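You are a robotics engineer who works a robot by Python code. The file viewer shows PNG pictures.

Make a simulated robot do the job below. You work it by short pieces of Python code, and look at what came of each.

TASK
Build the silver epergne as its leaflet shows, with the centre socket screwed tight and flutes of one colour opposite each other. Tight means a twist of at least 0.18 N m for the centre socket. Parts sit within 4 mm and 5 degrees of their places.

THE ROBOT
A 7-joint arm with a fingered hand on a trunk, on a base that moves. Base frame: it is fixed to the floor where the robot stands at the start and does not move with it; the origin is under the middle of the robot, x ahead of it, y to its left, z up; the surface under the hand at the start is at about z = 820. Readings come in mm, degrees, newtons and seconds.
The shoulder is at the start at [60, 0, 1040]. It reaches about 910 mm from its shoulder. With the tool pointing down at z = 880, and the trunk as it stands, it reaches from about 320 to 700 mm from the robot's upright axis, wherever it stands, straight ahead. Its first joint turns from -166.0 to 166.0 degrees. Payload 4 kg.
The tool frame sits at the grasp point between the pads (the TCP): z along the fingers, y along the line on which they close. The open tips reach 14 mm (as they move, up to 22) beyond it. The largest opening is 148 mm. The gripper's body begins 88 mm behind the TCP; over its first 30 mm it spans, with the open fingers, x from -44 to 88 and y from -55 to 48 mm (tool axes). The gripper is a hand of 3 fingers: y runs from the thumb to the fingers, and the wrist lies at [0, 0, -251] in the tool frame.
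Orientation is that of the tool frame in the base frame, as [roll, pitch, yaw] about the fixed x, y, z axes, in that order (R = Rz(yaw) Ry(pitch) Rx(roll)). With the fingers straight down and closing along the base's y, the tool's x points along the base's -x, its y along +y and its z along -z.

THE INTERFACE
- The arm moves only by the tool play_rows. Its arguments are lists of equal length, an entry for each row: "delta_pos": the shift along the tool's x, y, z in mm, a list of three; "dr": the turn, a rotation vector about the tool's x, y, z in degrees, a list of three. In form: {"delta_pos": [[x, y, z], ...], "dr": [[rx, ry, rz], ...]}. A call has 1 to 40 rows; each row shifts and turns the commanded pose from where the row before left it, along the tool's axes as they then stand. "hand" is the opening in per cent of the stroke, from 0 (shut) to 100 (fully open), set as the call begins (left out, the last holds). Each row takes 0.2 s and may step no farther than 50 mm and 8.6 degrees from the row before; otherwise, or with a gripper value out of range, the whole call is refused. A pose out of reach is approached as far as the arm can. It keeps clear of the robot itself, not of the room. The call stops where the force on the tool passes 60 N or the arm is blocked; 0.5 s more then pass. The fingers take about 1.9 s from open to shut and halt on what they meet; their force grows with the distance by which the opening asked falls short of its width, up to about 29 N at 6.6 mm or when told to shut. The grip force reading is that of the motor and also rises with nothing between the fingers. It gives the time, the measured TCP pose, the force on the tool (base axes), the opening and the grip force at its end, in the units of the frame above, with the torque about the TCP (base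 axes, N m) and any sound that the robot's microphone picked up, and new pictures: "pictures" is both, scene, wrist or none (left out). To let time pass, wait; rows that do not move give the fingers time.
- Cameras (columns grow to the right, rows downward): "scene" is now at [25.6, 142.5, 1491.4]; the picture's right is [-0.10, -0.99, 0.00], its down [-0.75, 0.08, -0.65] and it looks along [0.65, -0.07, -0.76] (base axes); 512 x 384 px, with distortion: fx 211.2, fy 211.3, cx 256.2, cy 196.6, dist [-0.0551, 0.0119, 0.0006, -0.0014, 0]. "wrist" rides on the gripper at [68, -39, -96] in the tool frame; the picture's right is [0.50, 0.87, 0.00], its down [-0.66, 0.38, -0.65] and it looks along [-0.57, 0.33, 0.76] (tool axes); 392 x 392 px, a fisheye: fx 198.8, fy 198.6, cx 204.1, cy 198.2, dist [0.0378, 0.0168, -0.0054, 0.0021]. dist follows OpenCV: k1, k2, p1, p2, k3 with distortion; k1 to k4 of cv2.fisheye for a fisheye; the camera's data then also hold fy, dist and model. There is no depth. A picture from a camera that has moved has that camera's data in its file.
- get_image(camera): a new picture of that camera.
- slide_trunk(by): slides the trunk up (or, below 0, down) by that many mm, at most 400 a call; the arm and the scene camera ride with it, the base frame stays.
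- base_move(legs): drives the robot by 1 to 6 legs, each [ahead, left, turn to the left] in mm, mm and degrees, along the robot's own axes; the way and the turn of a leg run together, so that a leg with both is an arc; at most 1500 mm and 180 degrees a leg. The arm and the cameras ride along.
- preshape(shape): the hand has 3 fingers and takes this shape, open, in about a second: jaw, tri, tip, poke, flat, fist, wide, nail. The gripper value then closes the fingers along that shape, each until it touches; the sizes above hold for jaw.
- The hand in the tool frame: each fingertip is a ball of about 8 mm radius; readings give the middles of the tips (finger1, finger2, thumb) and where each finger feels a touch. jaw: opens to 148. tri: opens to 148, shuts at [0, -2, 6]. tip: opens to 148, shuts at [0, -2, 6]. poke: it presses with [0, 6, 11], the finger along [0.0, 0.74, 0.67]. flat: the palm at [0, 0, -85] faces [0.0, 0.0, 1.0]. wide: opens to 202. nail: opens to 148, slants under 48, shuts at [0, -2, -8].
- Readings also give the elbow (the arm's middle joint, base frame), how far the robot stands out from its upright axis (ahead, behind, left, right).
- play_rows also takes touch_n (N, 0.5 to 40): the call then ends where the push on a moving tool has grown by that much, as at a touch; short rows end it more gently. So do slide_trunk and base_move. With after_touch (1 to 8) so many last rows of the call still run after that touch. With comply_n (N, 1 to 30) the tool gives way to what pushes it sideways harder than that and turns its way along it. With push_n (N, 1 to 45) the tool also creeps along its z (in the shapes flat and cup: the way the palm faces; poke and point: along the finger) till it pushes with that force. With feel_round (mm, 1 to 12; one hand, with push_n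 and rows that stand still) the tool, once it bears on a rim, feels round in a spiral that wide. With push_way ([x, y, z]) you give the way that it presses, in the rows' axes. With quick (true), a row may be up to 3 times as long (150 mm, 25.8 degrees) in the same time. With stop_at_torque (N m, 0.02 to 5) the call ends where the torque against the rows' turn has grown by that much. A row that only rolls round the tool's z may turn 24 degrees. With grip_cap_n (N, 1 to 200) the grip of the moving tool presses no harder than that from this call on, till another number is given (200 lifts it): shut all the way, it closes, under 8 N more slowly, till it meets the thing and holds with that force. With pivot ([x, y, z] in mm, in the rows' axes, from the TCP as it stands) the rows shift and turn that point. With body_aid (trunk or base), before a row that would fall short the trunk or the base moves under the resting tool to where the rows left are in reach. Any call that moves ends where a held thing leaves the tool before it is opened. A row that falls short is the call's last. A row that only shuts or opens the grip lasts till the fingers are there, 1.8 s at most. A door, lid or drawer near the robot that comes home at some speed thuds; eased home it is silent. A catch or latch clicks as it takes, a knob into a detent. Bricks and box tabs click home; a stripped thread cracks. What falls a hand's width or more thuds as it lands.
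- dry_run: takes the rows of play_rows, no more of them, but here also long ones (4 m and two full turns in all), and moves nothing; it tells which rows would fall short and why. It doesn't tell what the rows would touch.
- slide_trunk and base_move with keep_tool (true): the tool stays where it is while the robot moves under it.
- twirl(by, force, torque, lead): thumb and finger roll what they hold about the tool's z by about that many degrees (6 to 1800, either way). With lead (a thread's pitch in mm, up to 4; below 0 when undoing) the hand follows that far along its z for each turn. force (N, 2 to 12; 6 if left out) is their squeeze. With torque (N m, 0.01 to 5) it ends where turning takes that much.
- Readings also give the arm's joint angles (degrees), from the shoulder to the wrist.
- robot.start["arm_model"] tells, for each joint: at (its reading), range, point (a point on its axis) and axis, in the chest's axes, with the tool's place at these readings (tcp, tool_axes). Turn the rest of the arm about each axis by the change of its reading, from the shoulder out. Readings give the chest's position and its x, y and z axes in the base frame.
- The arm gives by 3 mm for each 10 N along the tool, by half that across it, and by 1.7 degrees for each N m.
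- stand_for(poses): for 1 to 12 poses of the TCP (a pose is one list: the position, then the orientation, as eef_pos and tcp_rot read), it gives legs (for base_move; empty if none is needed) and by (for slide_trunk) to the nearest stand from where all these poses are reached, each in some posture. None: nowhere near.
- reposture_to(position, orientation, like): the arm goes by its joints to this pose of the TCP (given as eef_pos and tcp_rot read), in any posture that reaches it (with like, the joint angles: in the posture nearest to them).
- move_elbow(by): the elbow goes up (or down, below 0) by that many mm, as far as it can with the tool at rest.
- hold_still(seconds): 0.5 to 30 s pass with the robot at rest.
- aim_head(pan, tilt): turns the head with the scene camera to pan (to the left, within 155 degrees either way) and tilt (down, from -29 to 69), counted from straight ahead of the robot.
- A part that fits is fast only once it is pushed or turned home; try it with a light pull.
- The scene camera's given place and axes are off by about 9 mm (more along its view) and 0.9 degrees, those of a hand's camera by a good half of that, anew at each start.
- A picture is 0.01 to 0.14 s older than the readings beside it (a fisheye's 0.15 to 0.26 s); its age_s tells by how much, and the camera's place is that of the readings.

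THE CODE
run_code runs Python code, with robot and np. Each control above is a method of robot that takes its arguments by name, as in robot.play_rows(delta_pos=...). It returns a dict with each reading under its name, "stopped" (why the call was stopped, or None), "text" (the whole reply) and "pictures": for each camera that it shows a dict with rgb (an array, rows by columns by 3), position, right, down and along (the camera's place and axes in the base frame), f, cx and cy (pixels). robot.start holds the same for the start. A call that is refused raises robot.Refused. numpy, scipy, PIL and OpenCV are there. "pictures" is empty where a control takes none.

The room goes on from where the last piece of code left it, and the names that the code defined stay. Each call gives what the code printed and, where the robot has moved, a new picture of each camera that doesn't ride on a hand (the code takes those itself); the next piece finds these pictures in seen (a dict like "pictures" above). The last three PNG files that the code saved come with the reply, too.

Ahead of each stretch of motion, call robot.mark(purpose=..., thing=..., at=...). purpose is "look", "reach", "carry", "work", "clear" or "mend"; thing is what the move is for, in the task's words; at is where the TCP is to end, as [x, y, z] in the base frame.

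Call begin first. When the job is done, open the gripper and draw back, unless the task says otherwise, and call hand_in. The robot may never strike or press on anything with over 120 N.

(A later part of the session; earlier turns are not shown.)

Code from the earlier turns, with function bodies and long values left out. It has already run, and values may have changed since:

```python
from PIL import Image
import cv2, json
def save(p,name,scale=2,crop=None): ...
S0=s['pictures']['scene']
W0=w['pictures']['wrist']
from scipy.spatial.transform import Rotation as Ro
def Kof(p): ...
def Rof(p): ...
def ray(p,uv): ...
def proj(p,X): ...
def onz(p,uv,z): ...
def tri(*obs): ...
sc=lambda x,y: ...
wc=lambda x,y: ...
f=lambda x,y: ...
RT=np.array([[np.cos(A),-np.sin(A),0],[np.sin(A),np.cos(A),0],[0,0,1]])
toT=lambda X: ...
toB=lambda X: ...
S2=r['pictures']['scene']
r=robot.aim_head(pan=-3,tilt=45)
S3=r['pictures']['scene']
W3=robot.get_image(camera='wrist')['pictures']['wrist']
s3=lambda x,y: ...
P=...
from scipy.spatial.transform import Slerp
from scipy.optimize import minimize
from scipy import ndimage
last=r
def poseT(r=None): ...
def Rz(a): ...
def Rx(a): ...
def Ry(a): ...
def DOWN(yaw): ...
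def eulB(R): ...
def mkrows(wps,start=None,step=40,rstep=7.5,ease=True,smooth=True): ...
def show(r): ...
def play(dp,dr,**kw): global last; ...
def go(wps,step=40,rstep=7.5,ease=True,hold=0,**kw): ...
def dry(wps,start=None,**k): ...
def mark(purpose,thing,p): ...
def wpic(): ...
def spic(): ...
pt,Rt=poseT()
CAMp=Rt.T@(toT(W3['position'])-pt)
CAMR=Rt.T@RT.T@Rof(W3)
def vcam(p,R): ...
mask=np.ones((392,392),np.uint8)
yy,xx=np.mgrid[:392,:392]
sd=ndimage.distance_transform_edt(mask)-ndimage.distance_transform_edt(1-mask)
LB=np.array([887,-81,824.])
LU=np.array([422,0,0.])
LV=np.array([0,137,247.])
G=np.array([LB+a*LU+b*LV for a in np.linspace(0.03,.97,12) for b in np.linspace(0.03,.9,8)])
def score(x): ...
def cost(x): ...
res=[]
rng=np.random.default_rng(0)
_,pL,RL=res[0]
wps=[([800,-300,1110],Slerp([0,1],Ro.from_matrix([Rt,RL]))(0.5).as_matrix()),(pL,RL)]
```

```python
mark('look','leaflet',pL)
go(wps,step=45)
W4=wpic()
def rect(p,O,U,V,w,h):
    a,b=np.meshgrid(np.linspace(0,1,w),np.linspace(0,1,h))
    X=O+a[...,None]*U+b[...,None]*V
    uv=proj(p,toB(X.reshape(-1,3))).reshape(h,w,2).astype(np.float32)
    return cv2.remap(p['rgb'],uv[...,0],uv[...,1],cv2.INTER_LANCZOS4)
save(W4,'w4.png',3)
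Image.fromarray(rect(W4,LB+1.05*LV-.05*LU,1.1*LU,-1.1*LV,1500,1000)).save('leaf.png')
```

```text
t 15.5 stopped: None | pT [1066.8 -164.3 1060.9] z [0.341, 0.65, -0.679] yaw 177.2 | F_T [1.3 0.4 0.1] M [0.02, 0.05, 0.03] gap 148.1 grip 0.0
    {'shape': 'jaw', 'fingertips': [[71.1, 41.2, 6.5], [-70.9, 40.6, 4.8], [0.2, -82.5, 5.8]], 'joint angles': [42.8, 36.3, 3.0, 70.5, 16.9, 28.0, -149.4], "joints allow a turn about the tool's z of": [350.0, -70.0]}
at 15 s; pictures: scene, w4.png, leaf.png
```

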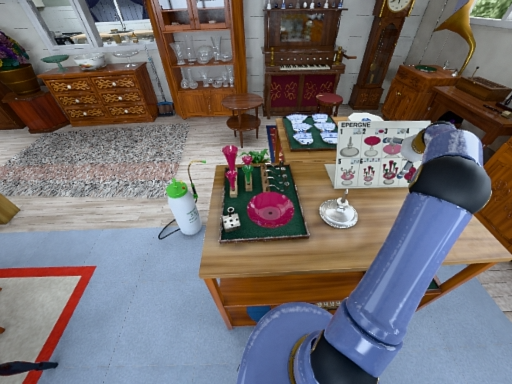

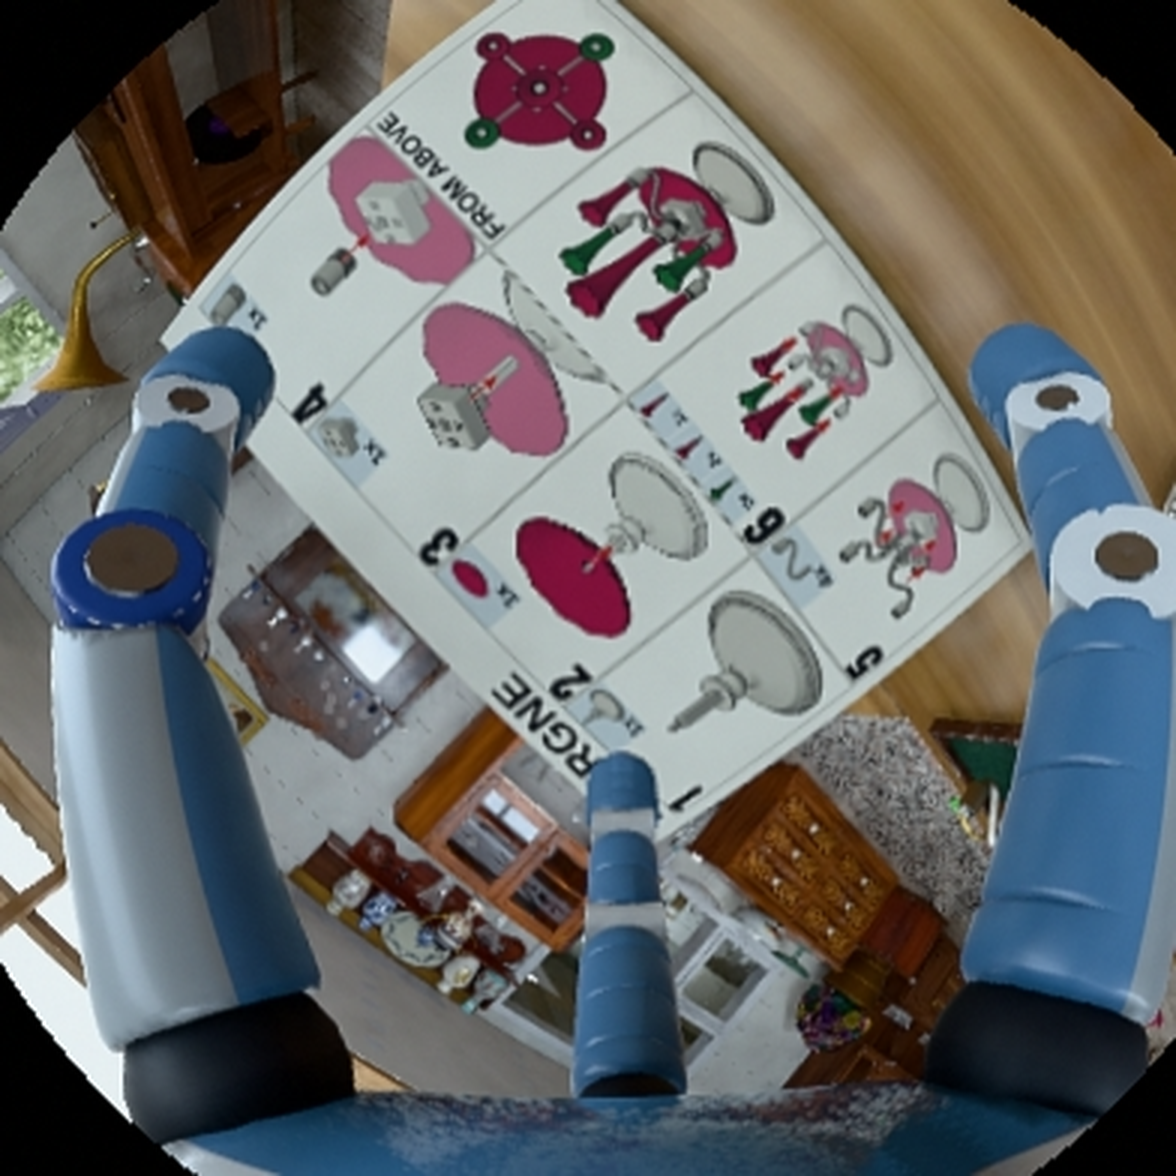

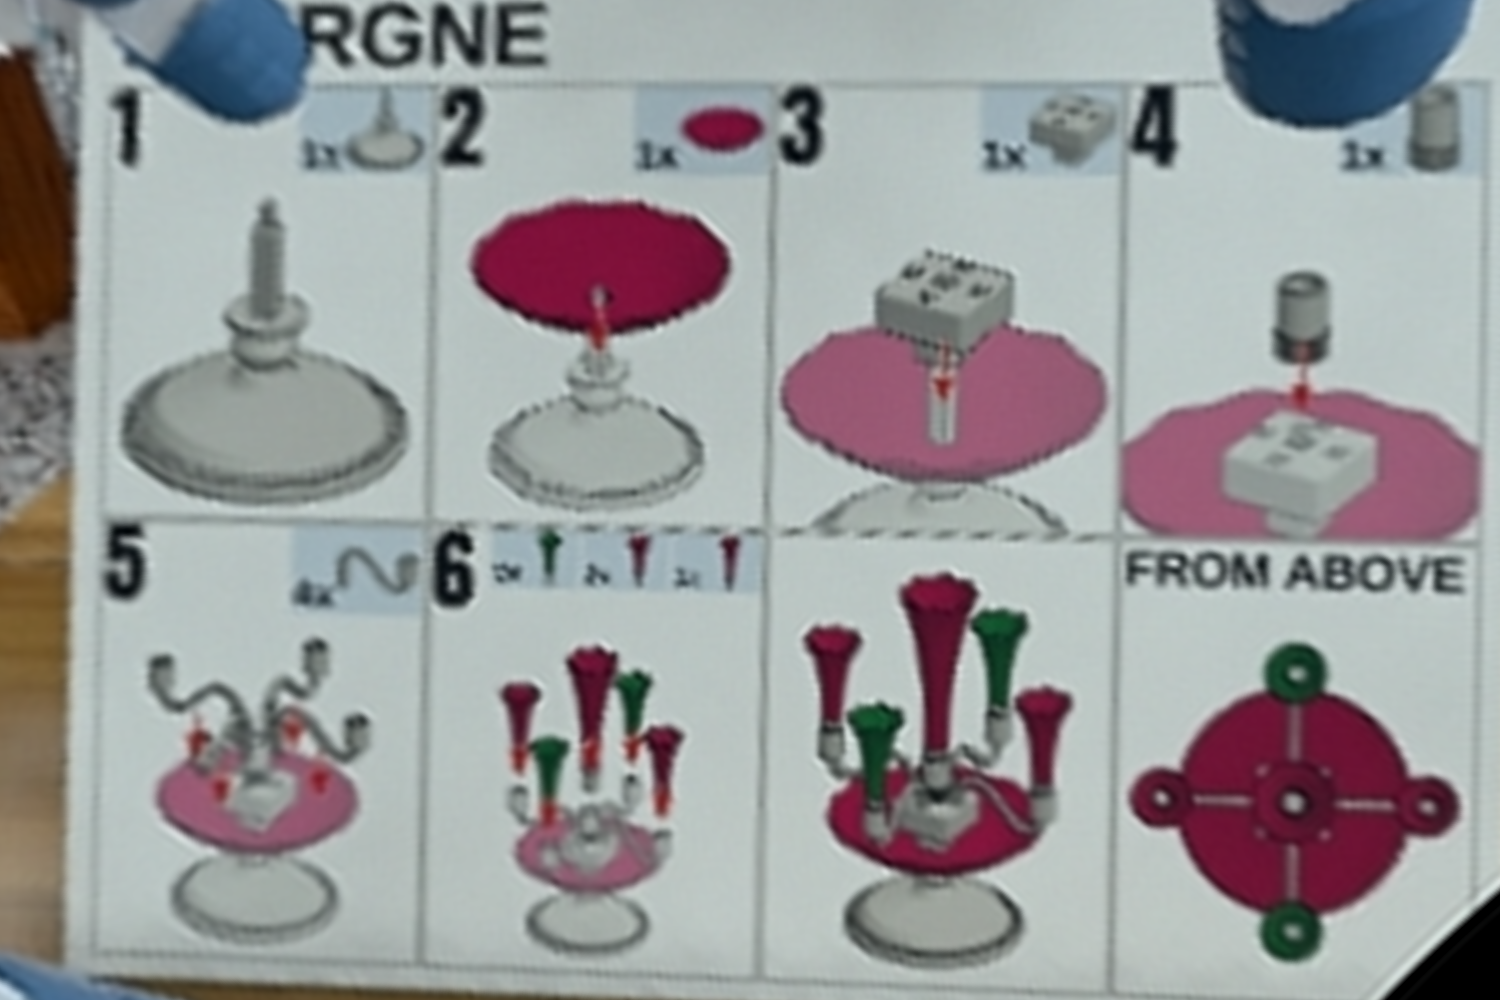

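```python
def savg(n=6):
    ps=[spic() for i in range(n)]; p=dict(ps[0]); p['rgb']=np.mean([q['rgb'].astype(float) for q in ps],0).round().astype(np.uint8); return p
def wavg(n=4):
    ps=[wpic() for i in range(n)]; p=dict(ps[-1]); p['rgb']=np.mean([q['rgb'].astype(float) for q in ps],0).round().astype(np.uint8); return p
S4=savg()
save(S4,'s4.png',9,(210,135,370,250))
pt,Rt=poseT()
print(Rt.T@(toT(W4['position'])-pt), np.round(Rt.T@RT.T@Rof(W4),4).tolist())
pt,Rt=poseT(robot.start)
print(Rt.T@(toT(W0['position'])-pt), np.round(Rt.T@RT.T@Rof(W0),4).tolist())
save(W3,'w3c.png',7,(75,110,260,300))
save(W0,'w0c.png',6,(50,40,300,215))
```

```text
[ 68.2 -39.7 -96.5] [[0.5017, -0.6556, -0.5643], [0.8651, 0.3798, 0.3278], [-0.0006, -0.6526, 0.7577]]
[ 68.4 -38.5 -95.5] [[0.5019, -0.6539, -0.5662], [0.8649, 0.3795, 0.3285], [0.0001, -0.6546, 0.756]]
at 15 s; pictures: s4.png, w3c.png, w0c.png
```

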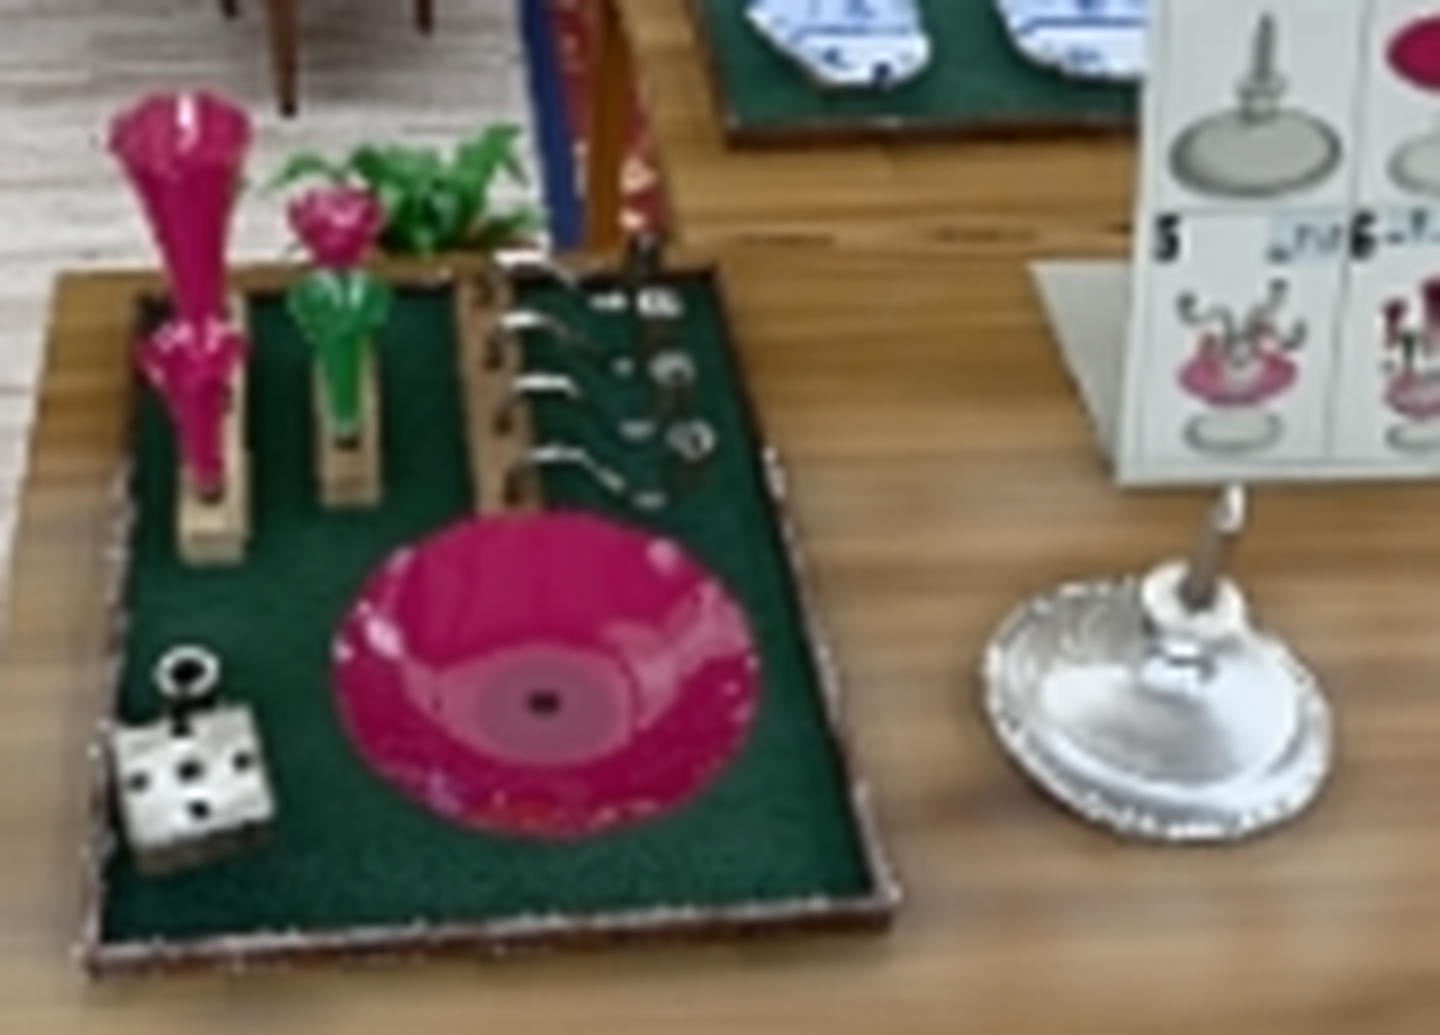

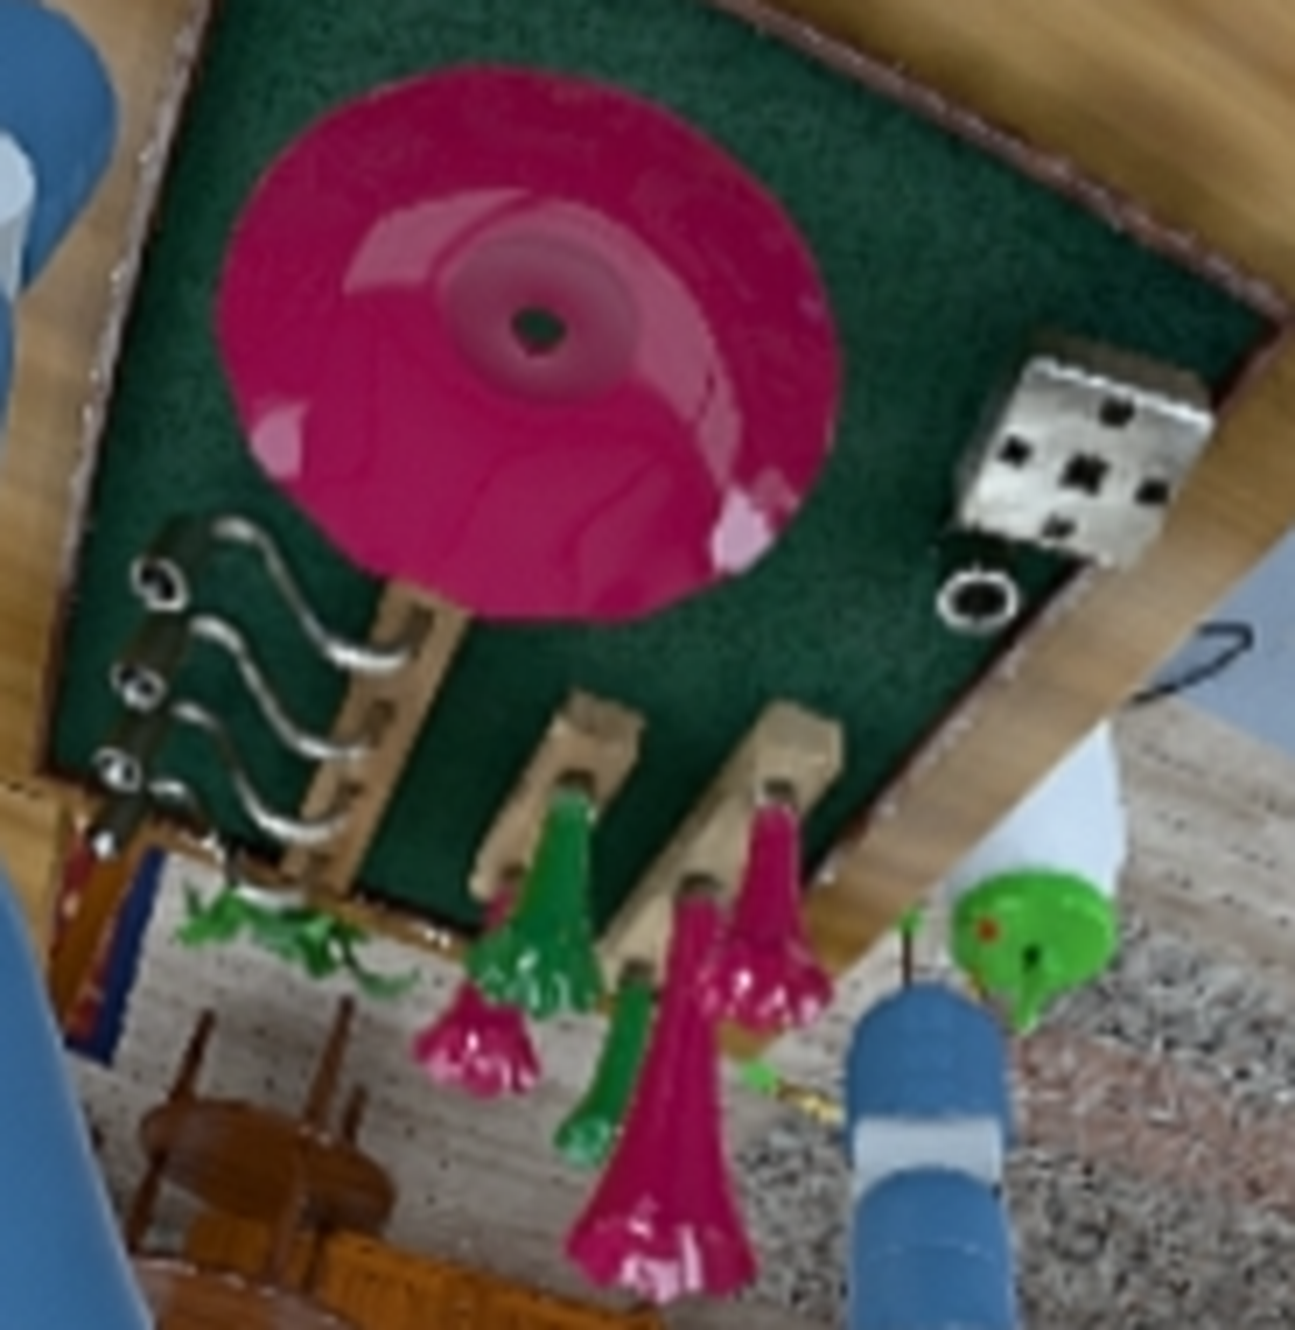

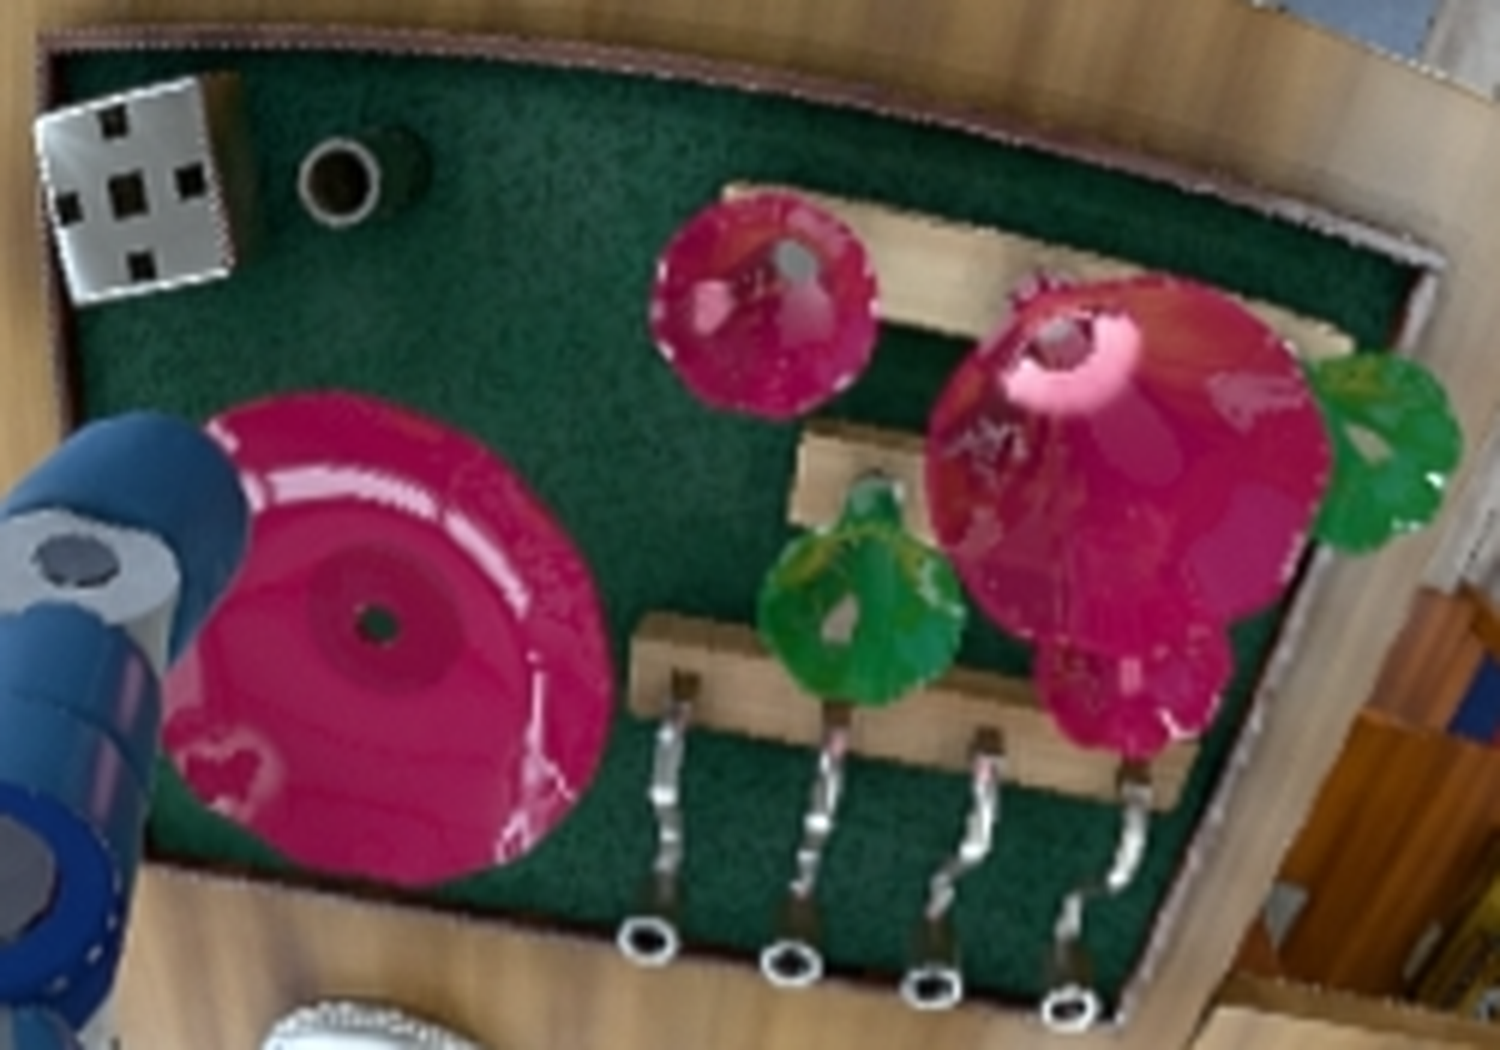

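```python
from scipy.optimize import least_squares
def cz(x0,y0,s): return lambda x,y:(x0+(x+.5)/s-.5,y0+(y+.5)/s-.5)
s4=cz(210,135,9); w3=cz(75,110,7); w0=cz(50,40,6); w0f=cz(80,195,8); w3f=cz(0,55,8)
OBS={
'hubC':[(S0,sc(801,683)),(W0,w0(126,194)),(S4,s4(190,770)),(W3,w3(1085,470))],
'hubH1':[(W0,w0(114,123)),(S4,s4(138,780)),(W3,w3(1152,492))],
'hubH2':[(W0,w0(191,182)),(S4,s4(179,725)),(W3,w3(1058,527))],
'hubH3':[(W0,w0(142,266)),(S4,s4(243,761)),(W3,w3(1015,451))],
'hubH4':[(W0,w0(68,207)),(S4,s4(200,809)),(W3,w3(1116,411))],
'sock':[(S0,sc(727,725)),(W0,w0(340,182)),(S4,s4(188,672)),(W3,w3(978,600))],
'dishhole':[(S0,sc(619,606)),(W0,w0(376,624)),(S4,s4(543,703)),(W3,w3(538,329))],
'cup1':[(W0,w0(649,940)),(W3,w3(158,583)),(S4,s4(691,439))],
'cup2':[(S0,sc(388,564)),(W0,w0(792,962)),(W3,w3(139,686)),(S4,s4(672,368))],
'cup3':[(S0,sc(326,582)),(W0,w0(932,987)),(W3,w3(117,770)),(S4,s4(659,303))],
'cup4':[(S0,sc(263,602)),(W0,w0(1070,1008)),(W3,w3(101,842))],
'collar':[(W0,w0f(234,388)),(W3,w3f(188,445)),(S4,s4(1193,597))],
'stemtip':[(W0,w0f(174,543)),(S4,s4(1234,486))],
'trayNR':[(S0,sc(888,737)),(W0,w0(42,36)),(S4,s4(86,952)),(W3,wc(782,465))],
'trayFR':[(S4,s4(899,902)),(W3,w3f(922,185))],
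'trayNL':[(S0,sc(336,966)),(W0,w0(1443,258))],
'trayFL':[(S0,sc(208,619)),(W0,w0(1124,1026)),(W3,w3(42,772)),(S4,s4(715,264))],
'tableNL':[(S4,s4(56,273)),(W0,wc(950,197)),(S0,f(549,718))],
'leafBN':[(S0,sc(345,438)),(W0,wc(490,720)),(W3,w3f(252,752)),(S4,s4(1117,487)),(W4,wc(1033,546))],
}
CAL={'fisheye':np.zeros(6),'radial':np.zeros(6)}
def corr(p,c=None):
    c=CAL[p['model']] if c is None else c
    R=Rof(p); R2=R@Ro.from_rotvec(c[3:6],degrees=True).as_matrix()
    return dict(p,position=p['position']+R@c[:3],right=R2[:,0],down=R2[:,1],along=R2[:,2])
def BA(OBS,verbose=True):
    names=list(OBS); X0=np.array([tri(*[(corr(p),uv) for p,uv in OBS[n]])[0] for n in names])
    def fun(x):
        cal={'fisheye':x[:6],'radial':x[6:12]}; X=x[12:].reshape(-1,3); out=[];cache={}
        for n,Xi in zip(names,X):
            for p,uv in OBS[n]:
                if id(p) not in cache: cache[id(p)]=corr(p,cal[p['model']])
                out+=list((proj(cache[id(p)],Xi)-uv)/0.4)
        out+=list(x[:3]/3)+list(x[3:6]/.35)+list(x[6:9]/6)+list(x[9:12]/.6)
        return np.array(out)
    o=least_squares(fun,np.r_[CAL['fisheye'],CAL['radial'],X0.ravel()],loss='soft_l1')
    CAL['fisheye']=o.x[:6];CAL['radial']=o.x[6:12]
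    C=np.linalg.inv(o.jac.T@o.jac); sg=np.sqrt(np.diag(C))
    print('wrist',np.round(o.x[:6],2).tolist(),'+-',np.round(sg[:6],2).tolist());print('scene',np.round(o.x[6:12],2).tolist(),'+-',np.round(sg[6:12],2).tolist())
    PT={n:toT(X) for n,X in zip(names,o.x[12:].reshape(-1,3))}
    if verbose:
        for n in names: print(n,PT[n],np.array([np.linalg.norm(proj(corr(p),toB(PT[n]))-uv) for p,uv in OBS[n]]))
    return PT
PT=BA(OBS)
```

```text
wrist [0.7, 1.71, 6.37, 0.19, -0.06, 0.06] +- [1.63, 2.78, 1.72, 0.19, 0.18, 0.17]
scene [-0.71, 0.2, -19.47, -0.4, -0.06, 1.13] +- [3.52, 3.93, 3.43, 0.22, 0.23, 0.22]
hubC [ 401.  -278.4  876.4] [0.2 0.1 0.2 0.1]
hubH1 [ 379.5 -282.2  876.6] [0.1 0.2 0.1]
hubH2 [ 396.7 -256.1  876.5] [0.3 0.4 0.3]
hubH3 [ 422.7 -273.8  876.3] [0.1 0.5 0.2]
hubH4 [ 404.9 -299.9  876.3] [0.1 0.2 0.1]
sock [ 397.3 -212.8  865.7] [0.4 0.1 0.3 0.1]
dishhole [ 559.7 -215.5  831.9] [0.4 0.2 0.3 0.1]
cup1 [645.3 -95.3 882.9] [0.  0.1 0.2]
cup2 [644.5 -41.2 883.3] [0.4 0.2 0.1 0.1]
cup3 [646.6  12.2 883.2] [0.3 0.2 0.2 0.1]
cup4 [648.2  66.5 881.8] [0.2 0.4 0.3]
collar [ 848.  -233.6  894.1] [0.2 0.3 0.5]
stemtip [ 846.1 -233.5  963.7] [0.2 0.2]
trayNR [ 354.1 -339.6  832.7] [0.6 0.5 0.4 0.3]
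trayFR [ 689.5 -344.6  839.8] [1.7 0.2]
trayNL [357.6 112.3 836.7] [0.1 0.1]
trayFL [696.8 110.3 832.4] [0.3 0.3 0.3 0.4]
tableNL [304.1 163.  813.1] [0.1 0.3 0.8]
leafBN [884.9 -78.5 819.2] [0.9 0.6 0.3 0.6 0.1]
at 15 s; pictures: none, as the robot has not moved
```

```python
def edge_pts(p,c_uv,fn,rmin,rmax,n=72,angs=None):
    im=fn(p['rgb'].astype(float)); out=[]
    for a in (np.linspace(0,360,n,endpoint=False) if angs is None else angs):
        rr=np.arange(rmin,rmax,.1); x=c_uv[0]+rr*np.cos(np.radians(a)); y=c_uv[1]+rr*np.sin(np.radians(a))
        v=ndimage.map_coordinates(im,[y,x],order=1); g=ndimage.gaussian_filter1d(v,5,order=1); i=np.argmin(g)
        out.append((x[i],y[i]))
    return np.array(out)
def fitcircle(sets,x0,fix=None):
    def fun(x):
        if fix:
            x=x.copy()
            for k,v in fix.items(): x[k]=v
        o=[]
        for p,uv in sets:
            X=toT(onz(corr(p),uv,x[2])); o+=list(np.hypot(X[:,0]-x[0],X[:,1]-x[1])-x[3])
        return np.array(o)
    o=least_squares(fun,np.array(x0,float),loss='cauchy',f_scale=1.)
    x=o.x.copy()
    if fix:
        for k,v in fix.items(): x[k]=v
    return x,np.median(np.abs(o.fun))
red=lambda a:a[...,0]-a[...,1]
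sets=[(W3,edge_pts(W3,w3(528,340),red,33,52)),(W0,edge_pts(W0,w0(376,640),red,32,48)),(S4,edge_pts(S4,s4(545,672),red,15,27)),(S0,edge_pts(S0,sc(622,588),red,14,27))]
print(fitcircle(sets,[560,-215,860,90]))
fs=[(W3,np.array([w3f(*q) for q in [(150,280),(185,170),(250,105),(340,80),(450,115),(530,210),(575,330),(584,420),(340,605),(270,570)]])),
(W0,np.array([w0f(*q) for q in [(103,185),(130,120),(215,92),(330,120),(420,180),(478,270),(465,335),(380,372),(125,265)]])),
(S4,np.array([s4(*q) for q in [(983,680),(1010,610),(1080,582),(1290,660),(1333,740),(1290,815),(1190,840),(1070,805),(1005,750)]]))]
print(fitcircle(fs,[848,-234,825,80]))
```

```text
(array([ 560.1, -214.6,  860. ,   96.7]), np.float64(0.7795592303411567))
(array([ 847.4, -234.2,  825.9,   80.3]), np.float64(0.8310330398675205))
at 15 s; pictures: none, as the robot has not moved
```

```python
CAMp=np.array([68.3,-39.1,-95.7]); 
M=np.mean([poseT(robot.start)[1].T@RT.T@Rof(W0),CAMR,poseT()[1].T@RT.T@Rof(W4)],0); u_,_,vt=np.linalg.svd(M); CAMR=u_@vt
def toolcam():
    return corr(dict(W3,position=CAMp,right=CAMR[:,0],down=CAMR[:,1],along=CAMR[:,2]))
tc=toolcam()
print(proj(tc,[[0.2,-82.5,5.8],[71.1,41.2,6.5],[-70.9,40.6,4.8]])*3+1)
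for xo in (9,11,13):
  for n,uv in dict(small=(187,398),big=(132,558),base=(215,1030)).items():
    d=ray(tc,wc(*uv)); t=(xo-tc['position'][0])/d[0]; print(xo,n,tc['position']+t*d)
save(S3,'a.png',12,(240,160,315,230))
```

```text
[[230.6 386.6]
 [985.  385.9]
 [609.3 776.9]]
9 small [  9.  -79.6 -15.5]
9 big [  9.  -66.7 -48.1]
9 base [  9.  -38.9 -89. ]
11 small [ 11.  -78.  -18.3]
11 big [ 11.  -65.6 -49.7]
11 base [ 11.  -38.8 -89.1]
13 small [ 13.  -76.4 -21.1]
13 big [ 13.  -64.4 -51.3]
13 base [ 13.  -38.7 -89.2]
at 15 s; pictures: a.png
```

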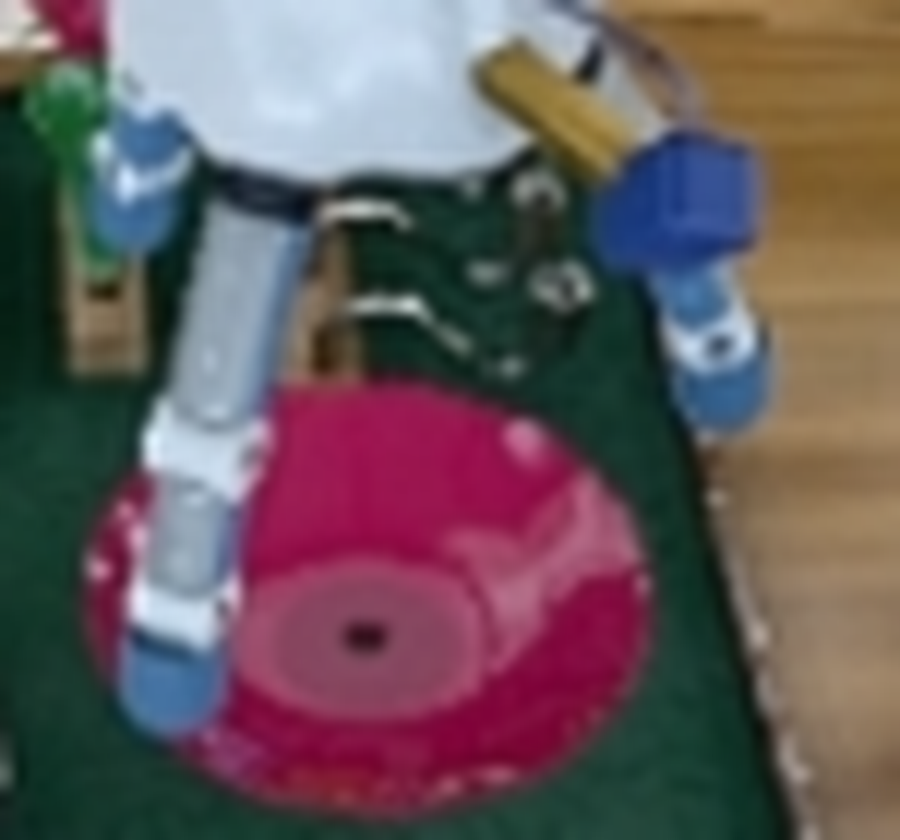

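```python
mark('reach','dish',[560,-214.6,850])
wps=[([940,-215,1062],Slerp([0,1],Ro.from_matrix([poseT()[1],DOWN(90)]))(0.6).as_matrix()),([845,-234,1020],DOWN(90))]
d=dry(wps)
if 'every row' in d['text']:
    go(wps)
    W5=wavg(); save(W5,'w5.png',3); save(W5,'w5c.png',8,(140,90,270,220))
```

```text
15 rows: every row is in reach
fingertips at the last pose, as now bent (base frame): [[795.0, 56.0, 1014.0], [930.0, 100.0, 1015.0], [901.0, -39.0, 1014.0]]
t 19.0 stopped: None | pT [ 844.9 -232.3 1019.4] z [0.004, 0.007, -1.0] yaw 89.8 | F_T [-0.4  0.2 -0.5] M [-0.01, 0.0, 0.01] gap 148.1 grip 0.0
    {'shape': 'jaw', 'fingertips': [[71.1, 41.2, 6.5], [-70.9, 40.6, 4.8], [0.2, -82.5, 5.8]], 'joint angles': [6.7, 39.4, -31.5, 63.1, 19.5, 81.9, -34.4], "joints allow a turn about the tool's z of": [220.0, -150.0]}
at 19 s; pictures: scene, w5.png, w5c.png
```

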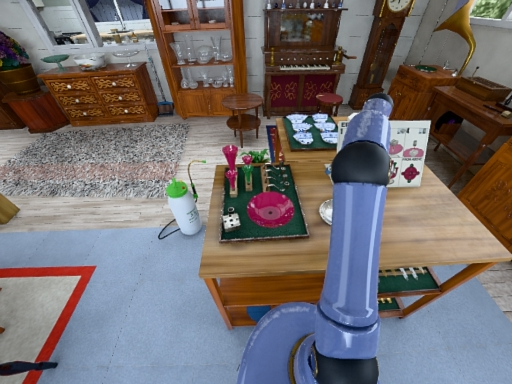

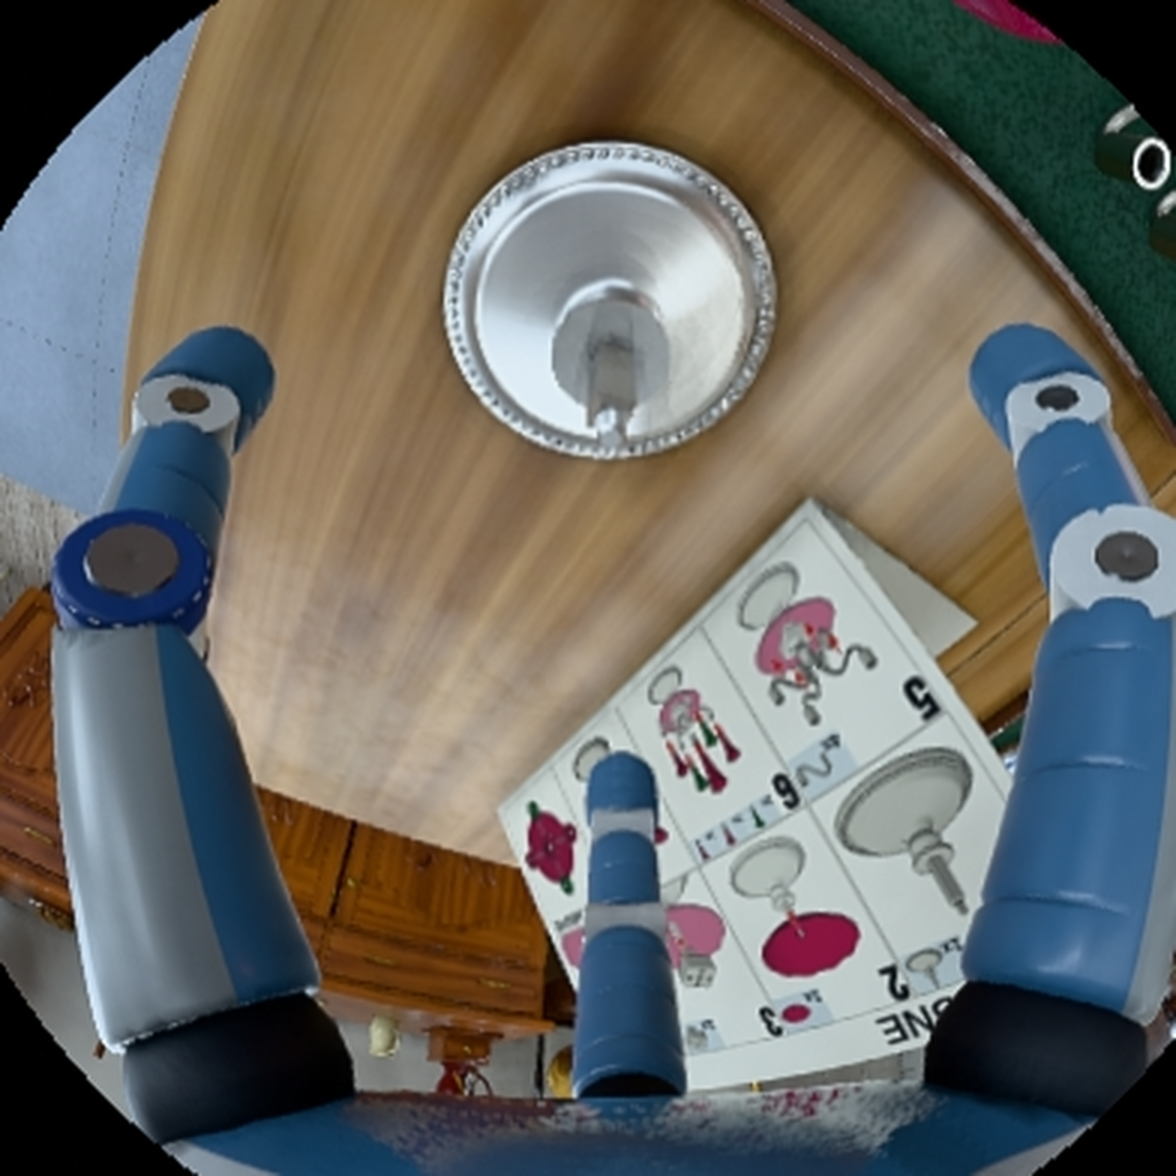

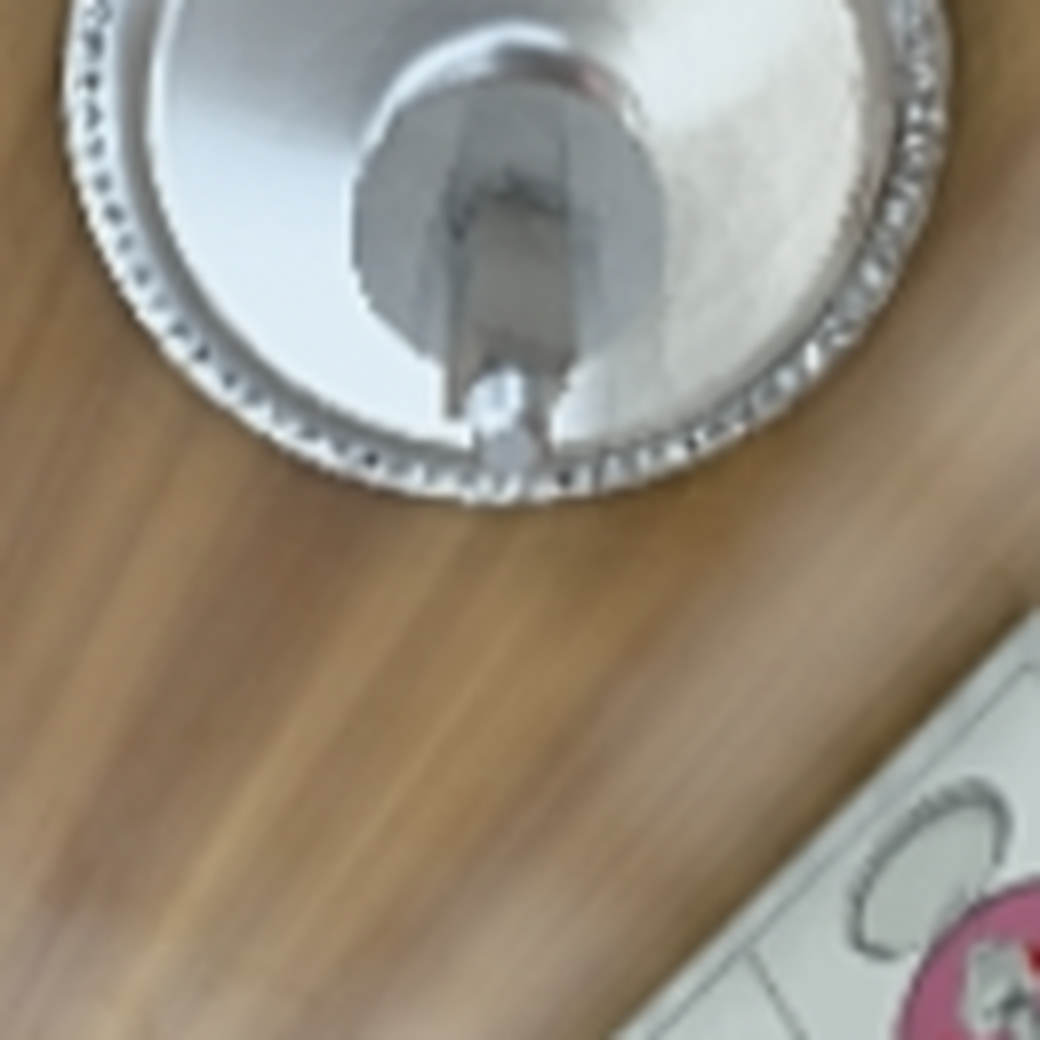

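```python
from PIL import ImageDraw
def top(p,c,half,z,n=900,grid=5,name=None,gain=None):
    # view from above in table axes: u to the right, v up
    im=rect(corr(p),np.array([c[0]-half,c[1]+half,z]),np.array([2*half,0,0.]),np.array([0,-2*half,0.]),n,n)
    if gain=='auto':
        lo,hi=np.percentile(im,[1,99]); im=np.clip((im.astype(float)-lo)/(hi-lo)*255,0,255).astype(np.uint8)
    elif gain: im=(255*(im/255.)**gain).astype(np.uint8)
    I=Image.fromarray(im); D=ImageDraw.Draw(I)
    if grid:
        for a in np.arange(np.ceil((c[0]-half)/grid)*grid,c[0]+half,grid):
            x=(a-c[0]+half)/2/half*(n-1); D.text((x+2,2),'%d'%a,fill=(255,255,0))
            for b in np.arange(np.ceil((c[1]-half)/grid)*grid,c[1]+half,grid):
                y=(c[1]+half-b)/2/half*(n-1); D.line([x-3,y,x+3,y],fill=(255,255,0)); D.line([x,y-3,x,y+3],fill=(255,255,0))
        for b in np.arange(np.ceil((c[1]-half)/grid)*grid,c[1]+half,grid):
            D.text((2,(c[1]+half-b)/2/half*(n-1)),'%d'%b,fill=(255,255,0))
    if name: I.save(name)
    return I
w5=cz(140,90,8)
blue=lambda a:a[...,2]-a[...,0]
fs5=edge_pts(W5,wc(610,300),blue,50,60)
print(fitcircle(fs+[(W5,fs5)],[848,-234,825,80]), fitcircle([(W5,fs5)],[848,-234,825,80],fix={2:825.9}))
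col=np.array([w5(*q) for q in [(350,230),(362,165),(400,118),(450,90),(510,80),(570,90),(625,125),(660,185),(665,250),(640,315),(600,352),(420,352),(370,300)]])
print(fitcircle([(W5,col)],[848,-234,894,20],fix={2:894}))
for z in (955,960,965,970): print(toT(onz(corr(W5),w5(510,452),z)))
top(W5,(848,-234),25,950,name='a.png',gain='auto');top(W5,(848,-234),25,894,name='b.png',gain='auto')
```

```text
(array([ 840.5, -235.9,  828.3,   78.8]), np.float64(0.31901167510293504)) (array([ 840.9, -235.6,  825.9,   79.5]), np.float64(0.2068627547339119))
(array([ 841.2, -234.9,  894. ,   22.3]), np.float64(0.14836871252334305))
[ 845.2 -232.6  955. ]
[ 843.1 -233.8  960. ]
[ 840.9 -235.   965. ]
[ 838.8 -236.2  970. ]
at 19 s; pictures: a.png, b.png
```

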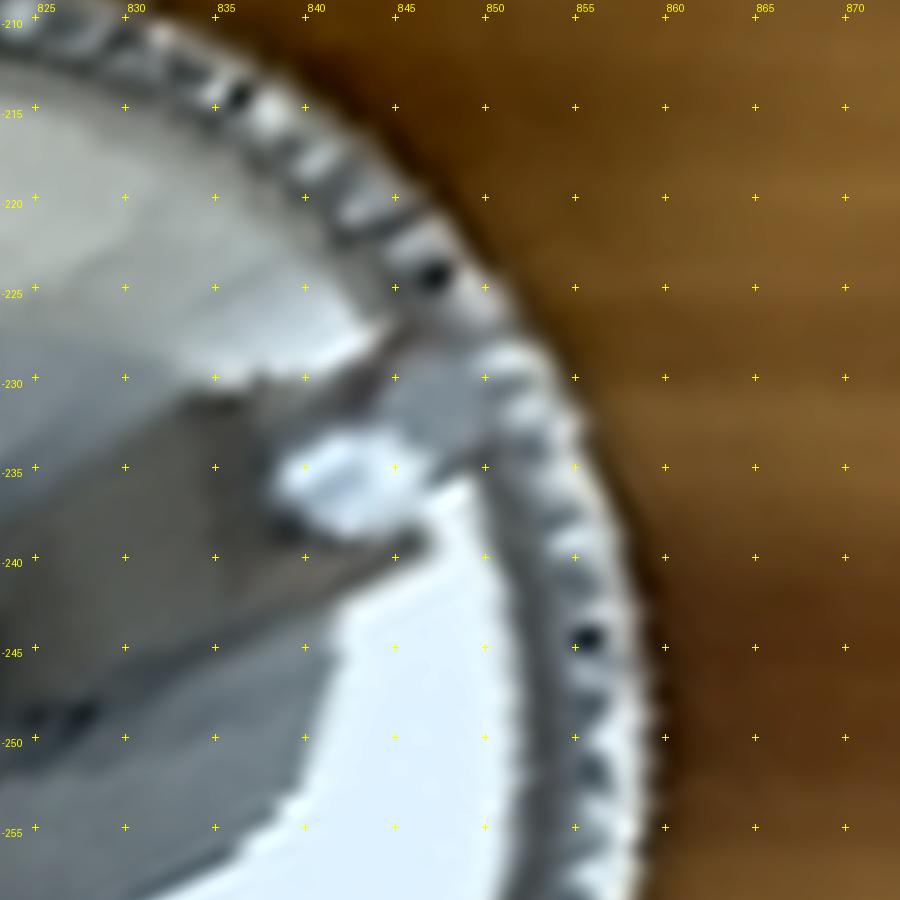

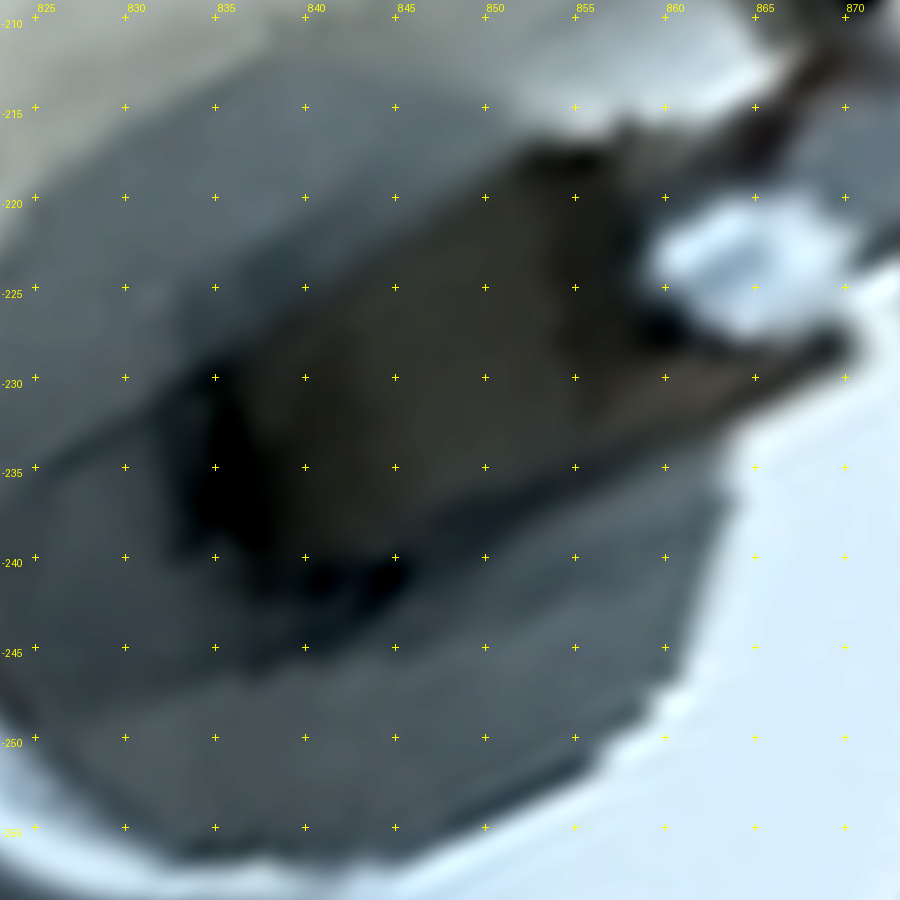

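```python
def gray(im): return cv2.cvtColor(im,cv2.COLOR_RGB2GRAY).astype(np.float32)
def planematch(pa,pb,O,U,V,res=1.0,patch=24,search=14,stride=30,thr=.8,blur=1.0):
    w=int(np.linalg.norm(U)/res);h=int(np.linalg.norm(V)/res); ca,cb=corr(pa),corr(pb)
    A_=ndimage.gaussian_filter(gray(rect(ca,O,U,V,w,h)),blur);B_=ndimage.gaussian_filter(gray(rect(cb,O,U,V,w,h)),blur)
    def X(x,y): return O+U*x/(w-1)+V*y/(h-1)
    def ok(c,x,y):
        uv=proj(c,toB([X(x+i*patch,y+j*patch) for i in(-1,0,1) for j in(-1,0,1)]))
        if c['model']=='fisheye': return ndimage.map_coordinates(sd,[uv[:,1],uv[:,0]],order=1,cval=-9).min()>1
        return True
    out=[];m=patch+search
    for y in range(m,h-m,stride):
        for x in range(m,w-m,stride):
            if not(ok(ca,x,y) and ok(cb,x,y)): continue
            T=A_[y-patch:y+patch+1,x-patch:x+patch+1]
            gy,gx=np.gradient(T); ev=np.linalg.eigvalsh([[(gx*gx).mean(),(gx*gy).mean()],[(gx*gy).mean(),(gy*gy).mean()]])
            if ev[0]<.25*ev[1]: continue
            c=cv2.matchTemplate(B_[y-m:y+m+1,x-m:x+m+1],T,cv2.TM_CCOEFF_NORMED); j,i=np.unravel_index(c.argmax(),c.shape)
            if c.max()<thr or min(i,j)==0 or max(i,j)==2*search: continue
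            dx=i-search+.5*(c[j,i-1]-c[j,i+1])/(c[j,i-1]-2*c[j,i]+c[j,i+1]); dy=j-search+.5*(c[j-1,i]-c[j+1,i])/(c[j-1,i]-2*c[j,i]+c[j+1,i])
            out.append(([(pa,proj(ca,toB(X(x,y)))),(pb,proj(cb,toB(X(x+dx,y+dy))))],dx*res,dy*res))
    return out
LM={}
for nm,pa,pb,bl in (('45',W4,W5,1.2),('4S',W4,S4,3),('5S',W5,S4,3)):
    o=planematch(pa,pb,LB+LV,LU,-LV,stride=50,patch=26,search=16,blur=bl); print(nm,len(o),np.array([q[1:] for q in o]).T)
    for i,q in enumerate(o): LM[f'L{nm}_{i}']=q[0]
o=planematch(W0,W3,np.array([360,100,824.]),np.array([330,0,0.]),np.array([0,-440,0.]),patch=16,stride=20,thr=.5,blur=1.5); print(len(o),np.array([q[1:] for q in o]).T)
save(W5,'a.png',7,(250,0,392,220))
```

```text
45 13 [[ -5.7  -1.7  -0.7  -6.7  -4.2  -1.1 -10.8  -5.9  -4.2  -0.8  -9.5  -6.8  -2.8]
 [ -1.   -0.4   0.2  -2.1  -0.9  -0.9  -2.1  -1.4  -0.5  -0.2  -1.2  -0.9  -0. ]]
4S 18 [[-0.6  0.2 -3.9 -2.1  0.1 -0.9 -5.2 -0.5  0.5  1.6  2.6  1.9 -3.8 -1.   1.4  2.6  3.   3.3]
 [-0.5 -0.  -2.8 -1.9 -1.   0.3 -2.4 -1.9 -1.4 -1.3 -0.6 -0.5 -2.  -1.9 -1.9 -1.8 -1.7 -1.7]]
5S 11 [[ 5.   1.5  4.5 -0.1  5.6  5.1  4.6  2.4  6.2  5.5  4.4]
 [ 0.3  0.4  0.3  1.2 -0.2 -0.7 -0.9 -1.1 -1.1 -0.6 -1.8]]
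37 [[  2.  -13.1  13.3  11.3  -1.   -8.   -8.9  -8.9 -13.2 -13.   -4.6  -1.7 -11.5   7.3   8.   -4.    8.   -1.    6.6  -1.   -0.3  -1.7 -11.4   0.2
   -1.1   3.1  -2.1  -7.  -10.    5.1   9.6  -5.1  -1.6   9.4  -6.1  -1.7   1.5]
 [  7.   -1.8   0.8 -11.3   5.3  -2.2   0.4  -3.3  -3.9  -3.3  10.9  -3.9  -8.8  11.   11.3  -6.6  -4.9  -2.  -10.9  -2.   -1.4  -1.8  10.4  -2.
   -2.   -2.9  -2.4  -0.3  -3.1   4.2   3.8  -8.1   1.6  -2.2  -8.8  -2.1  -3.2]]
at 19 s; pictures: a.png
```

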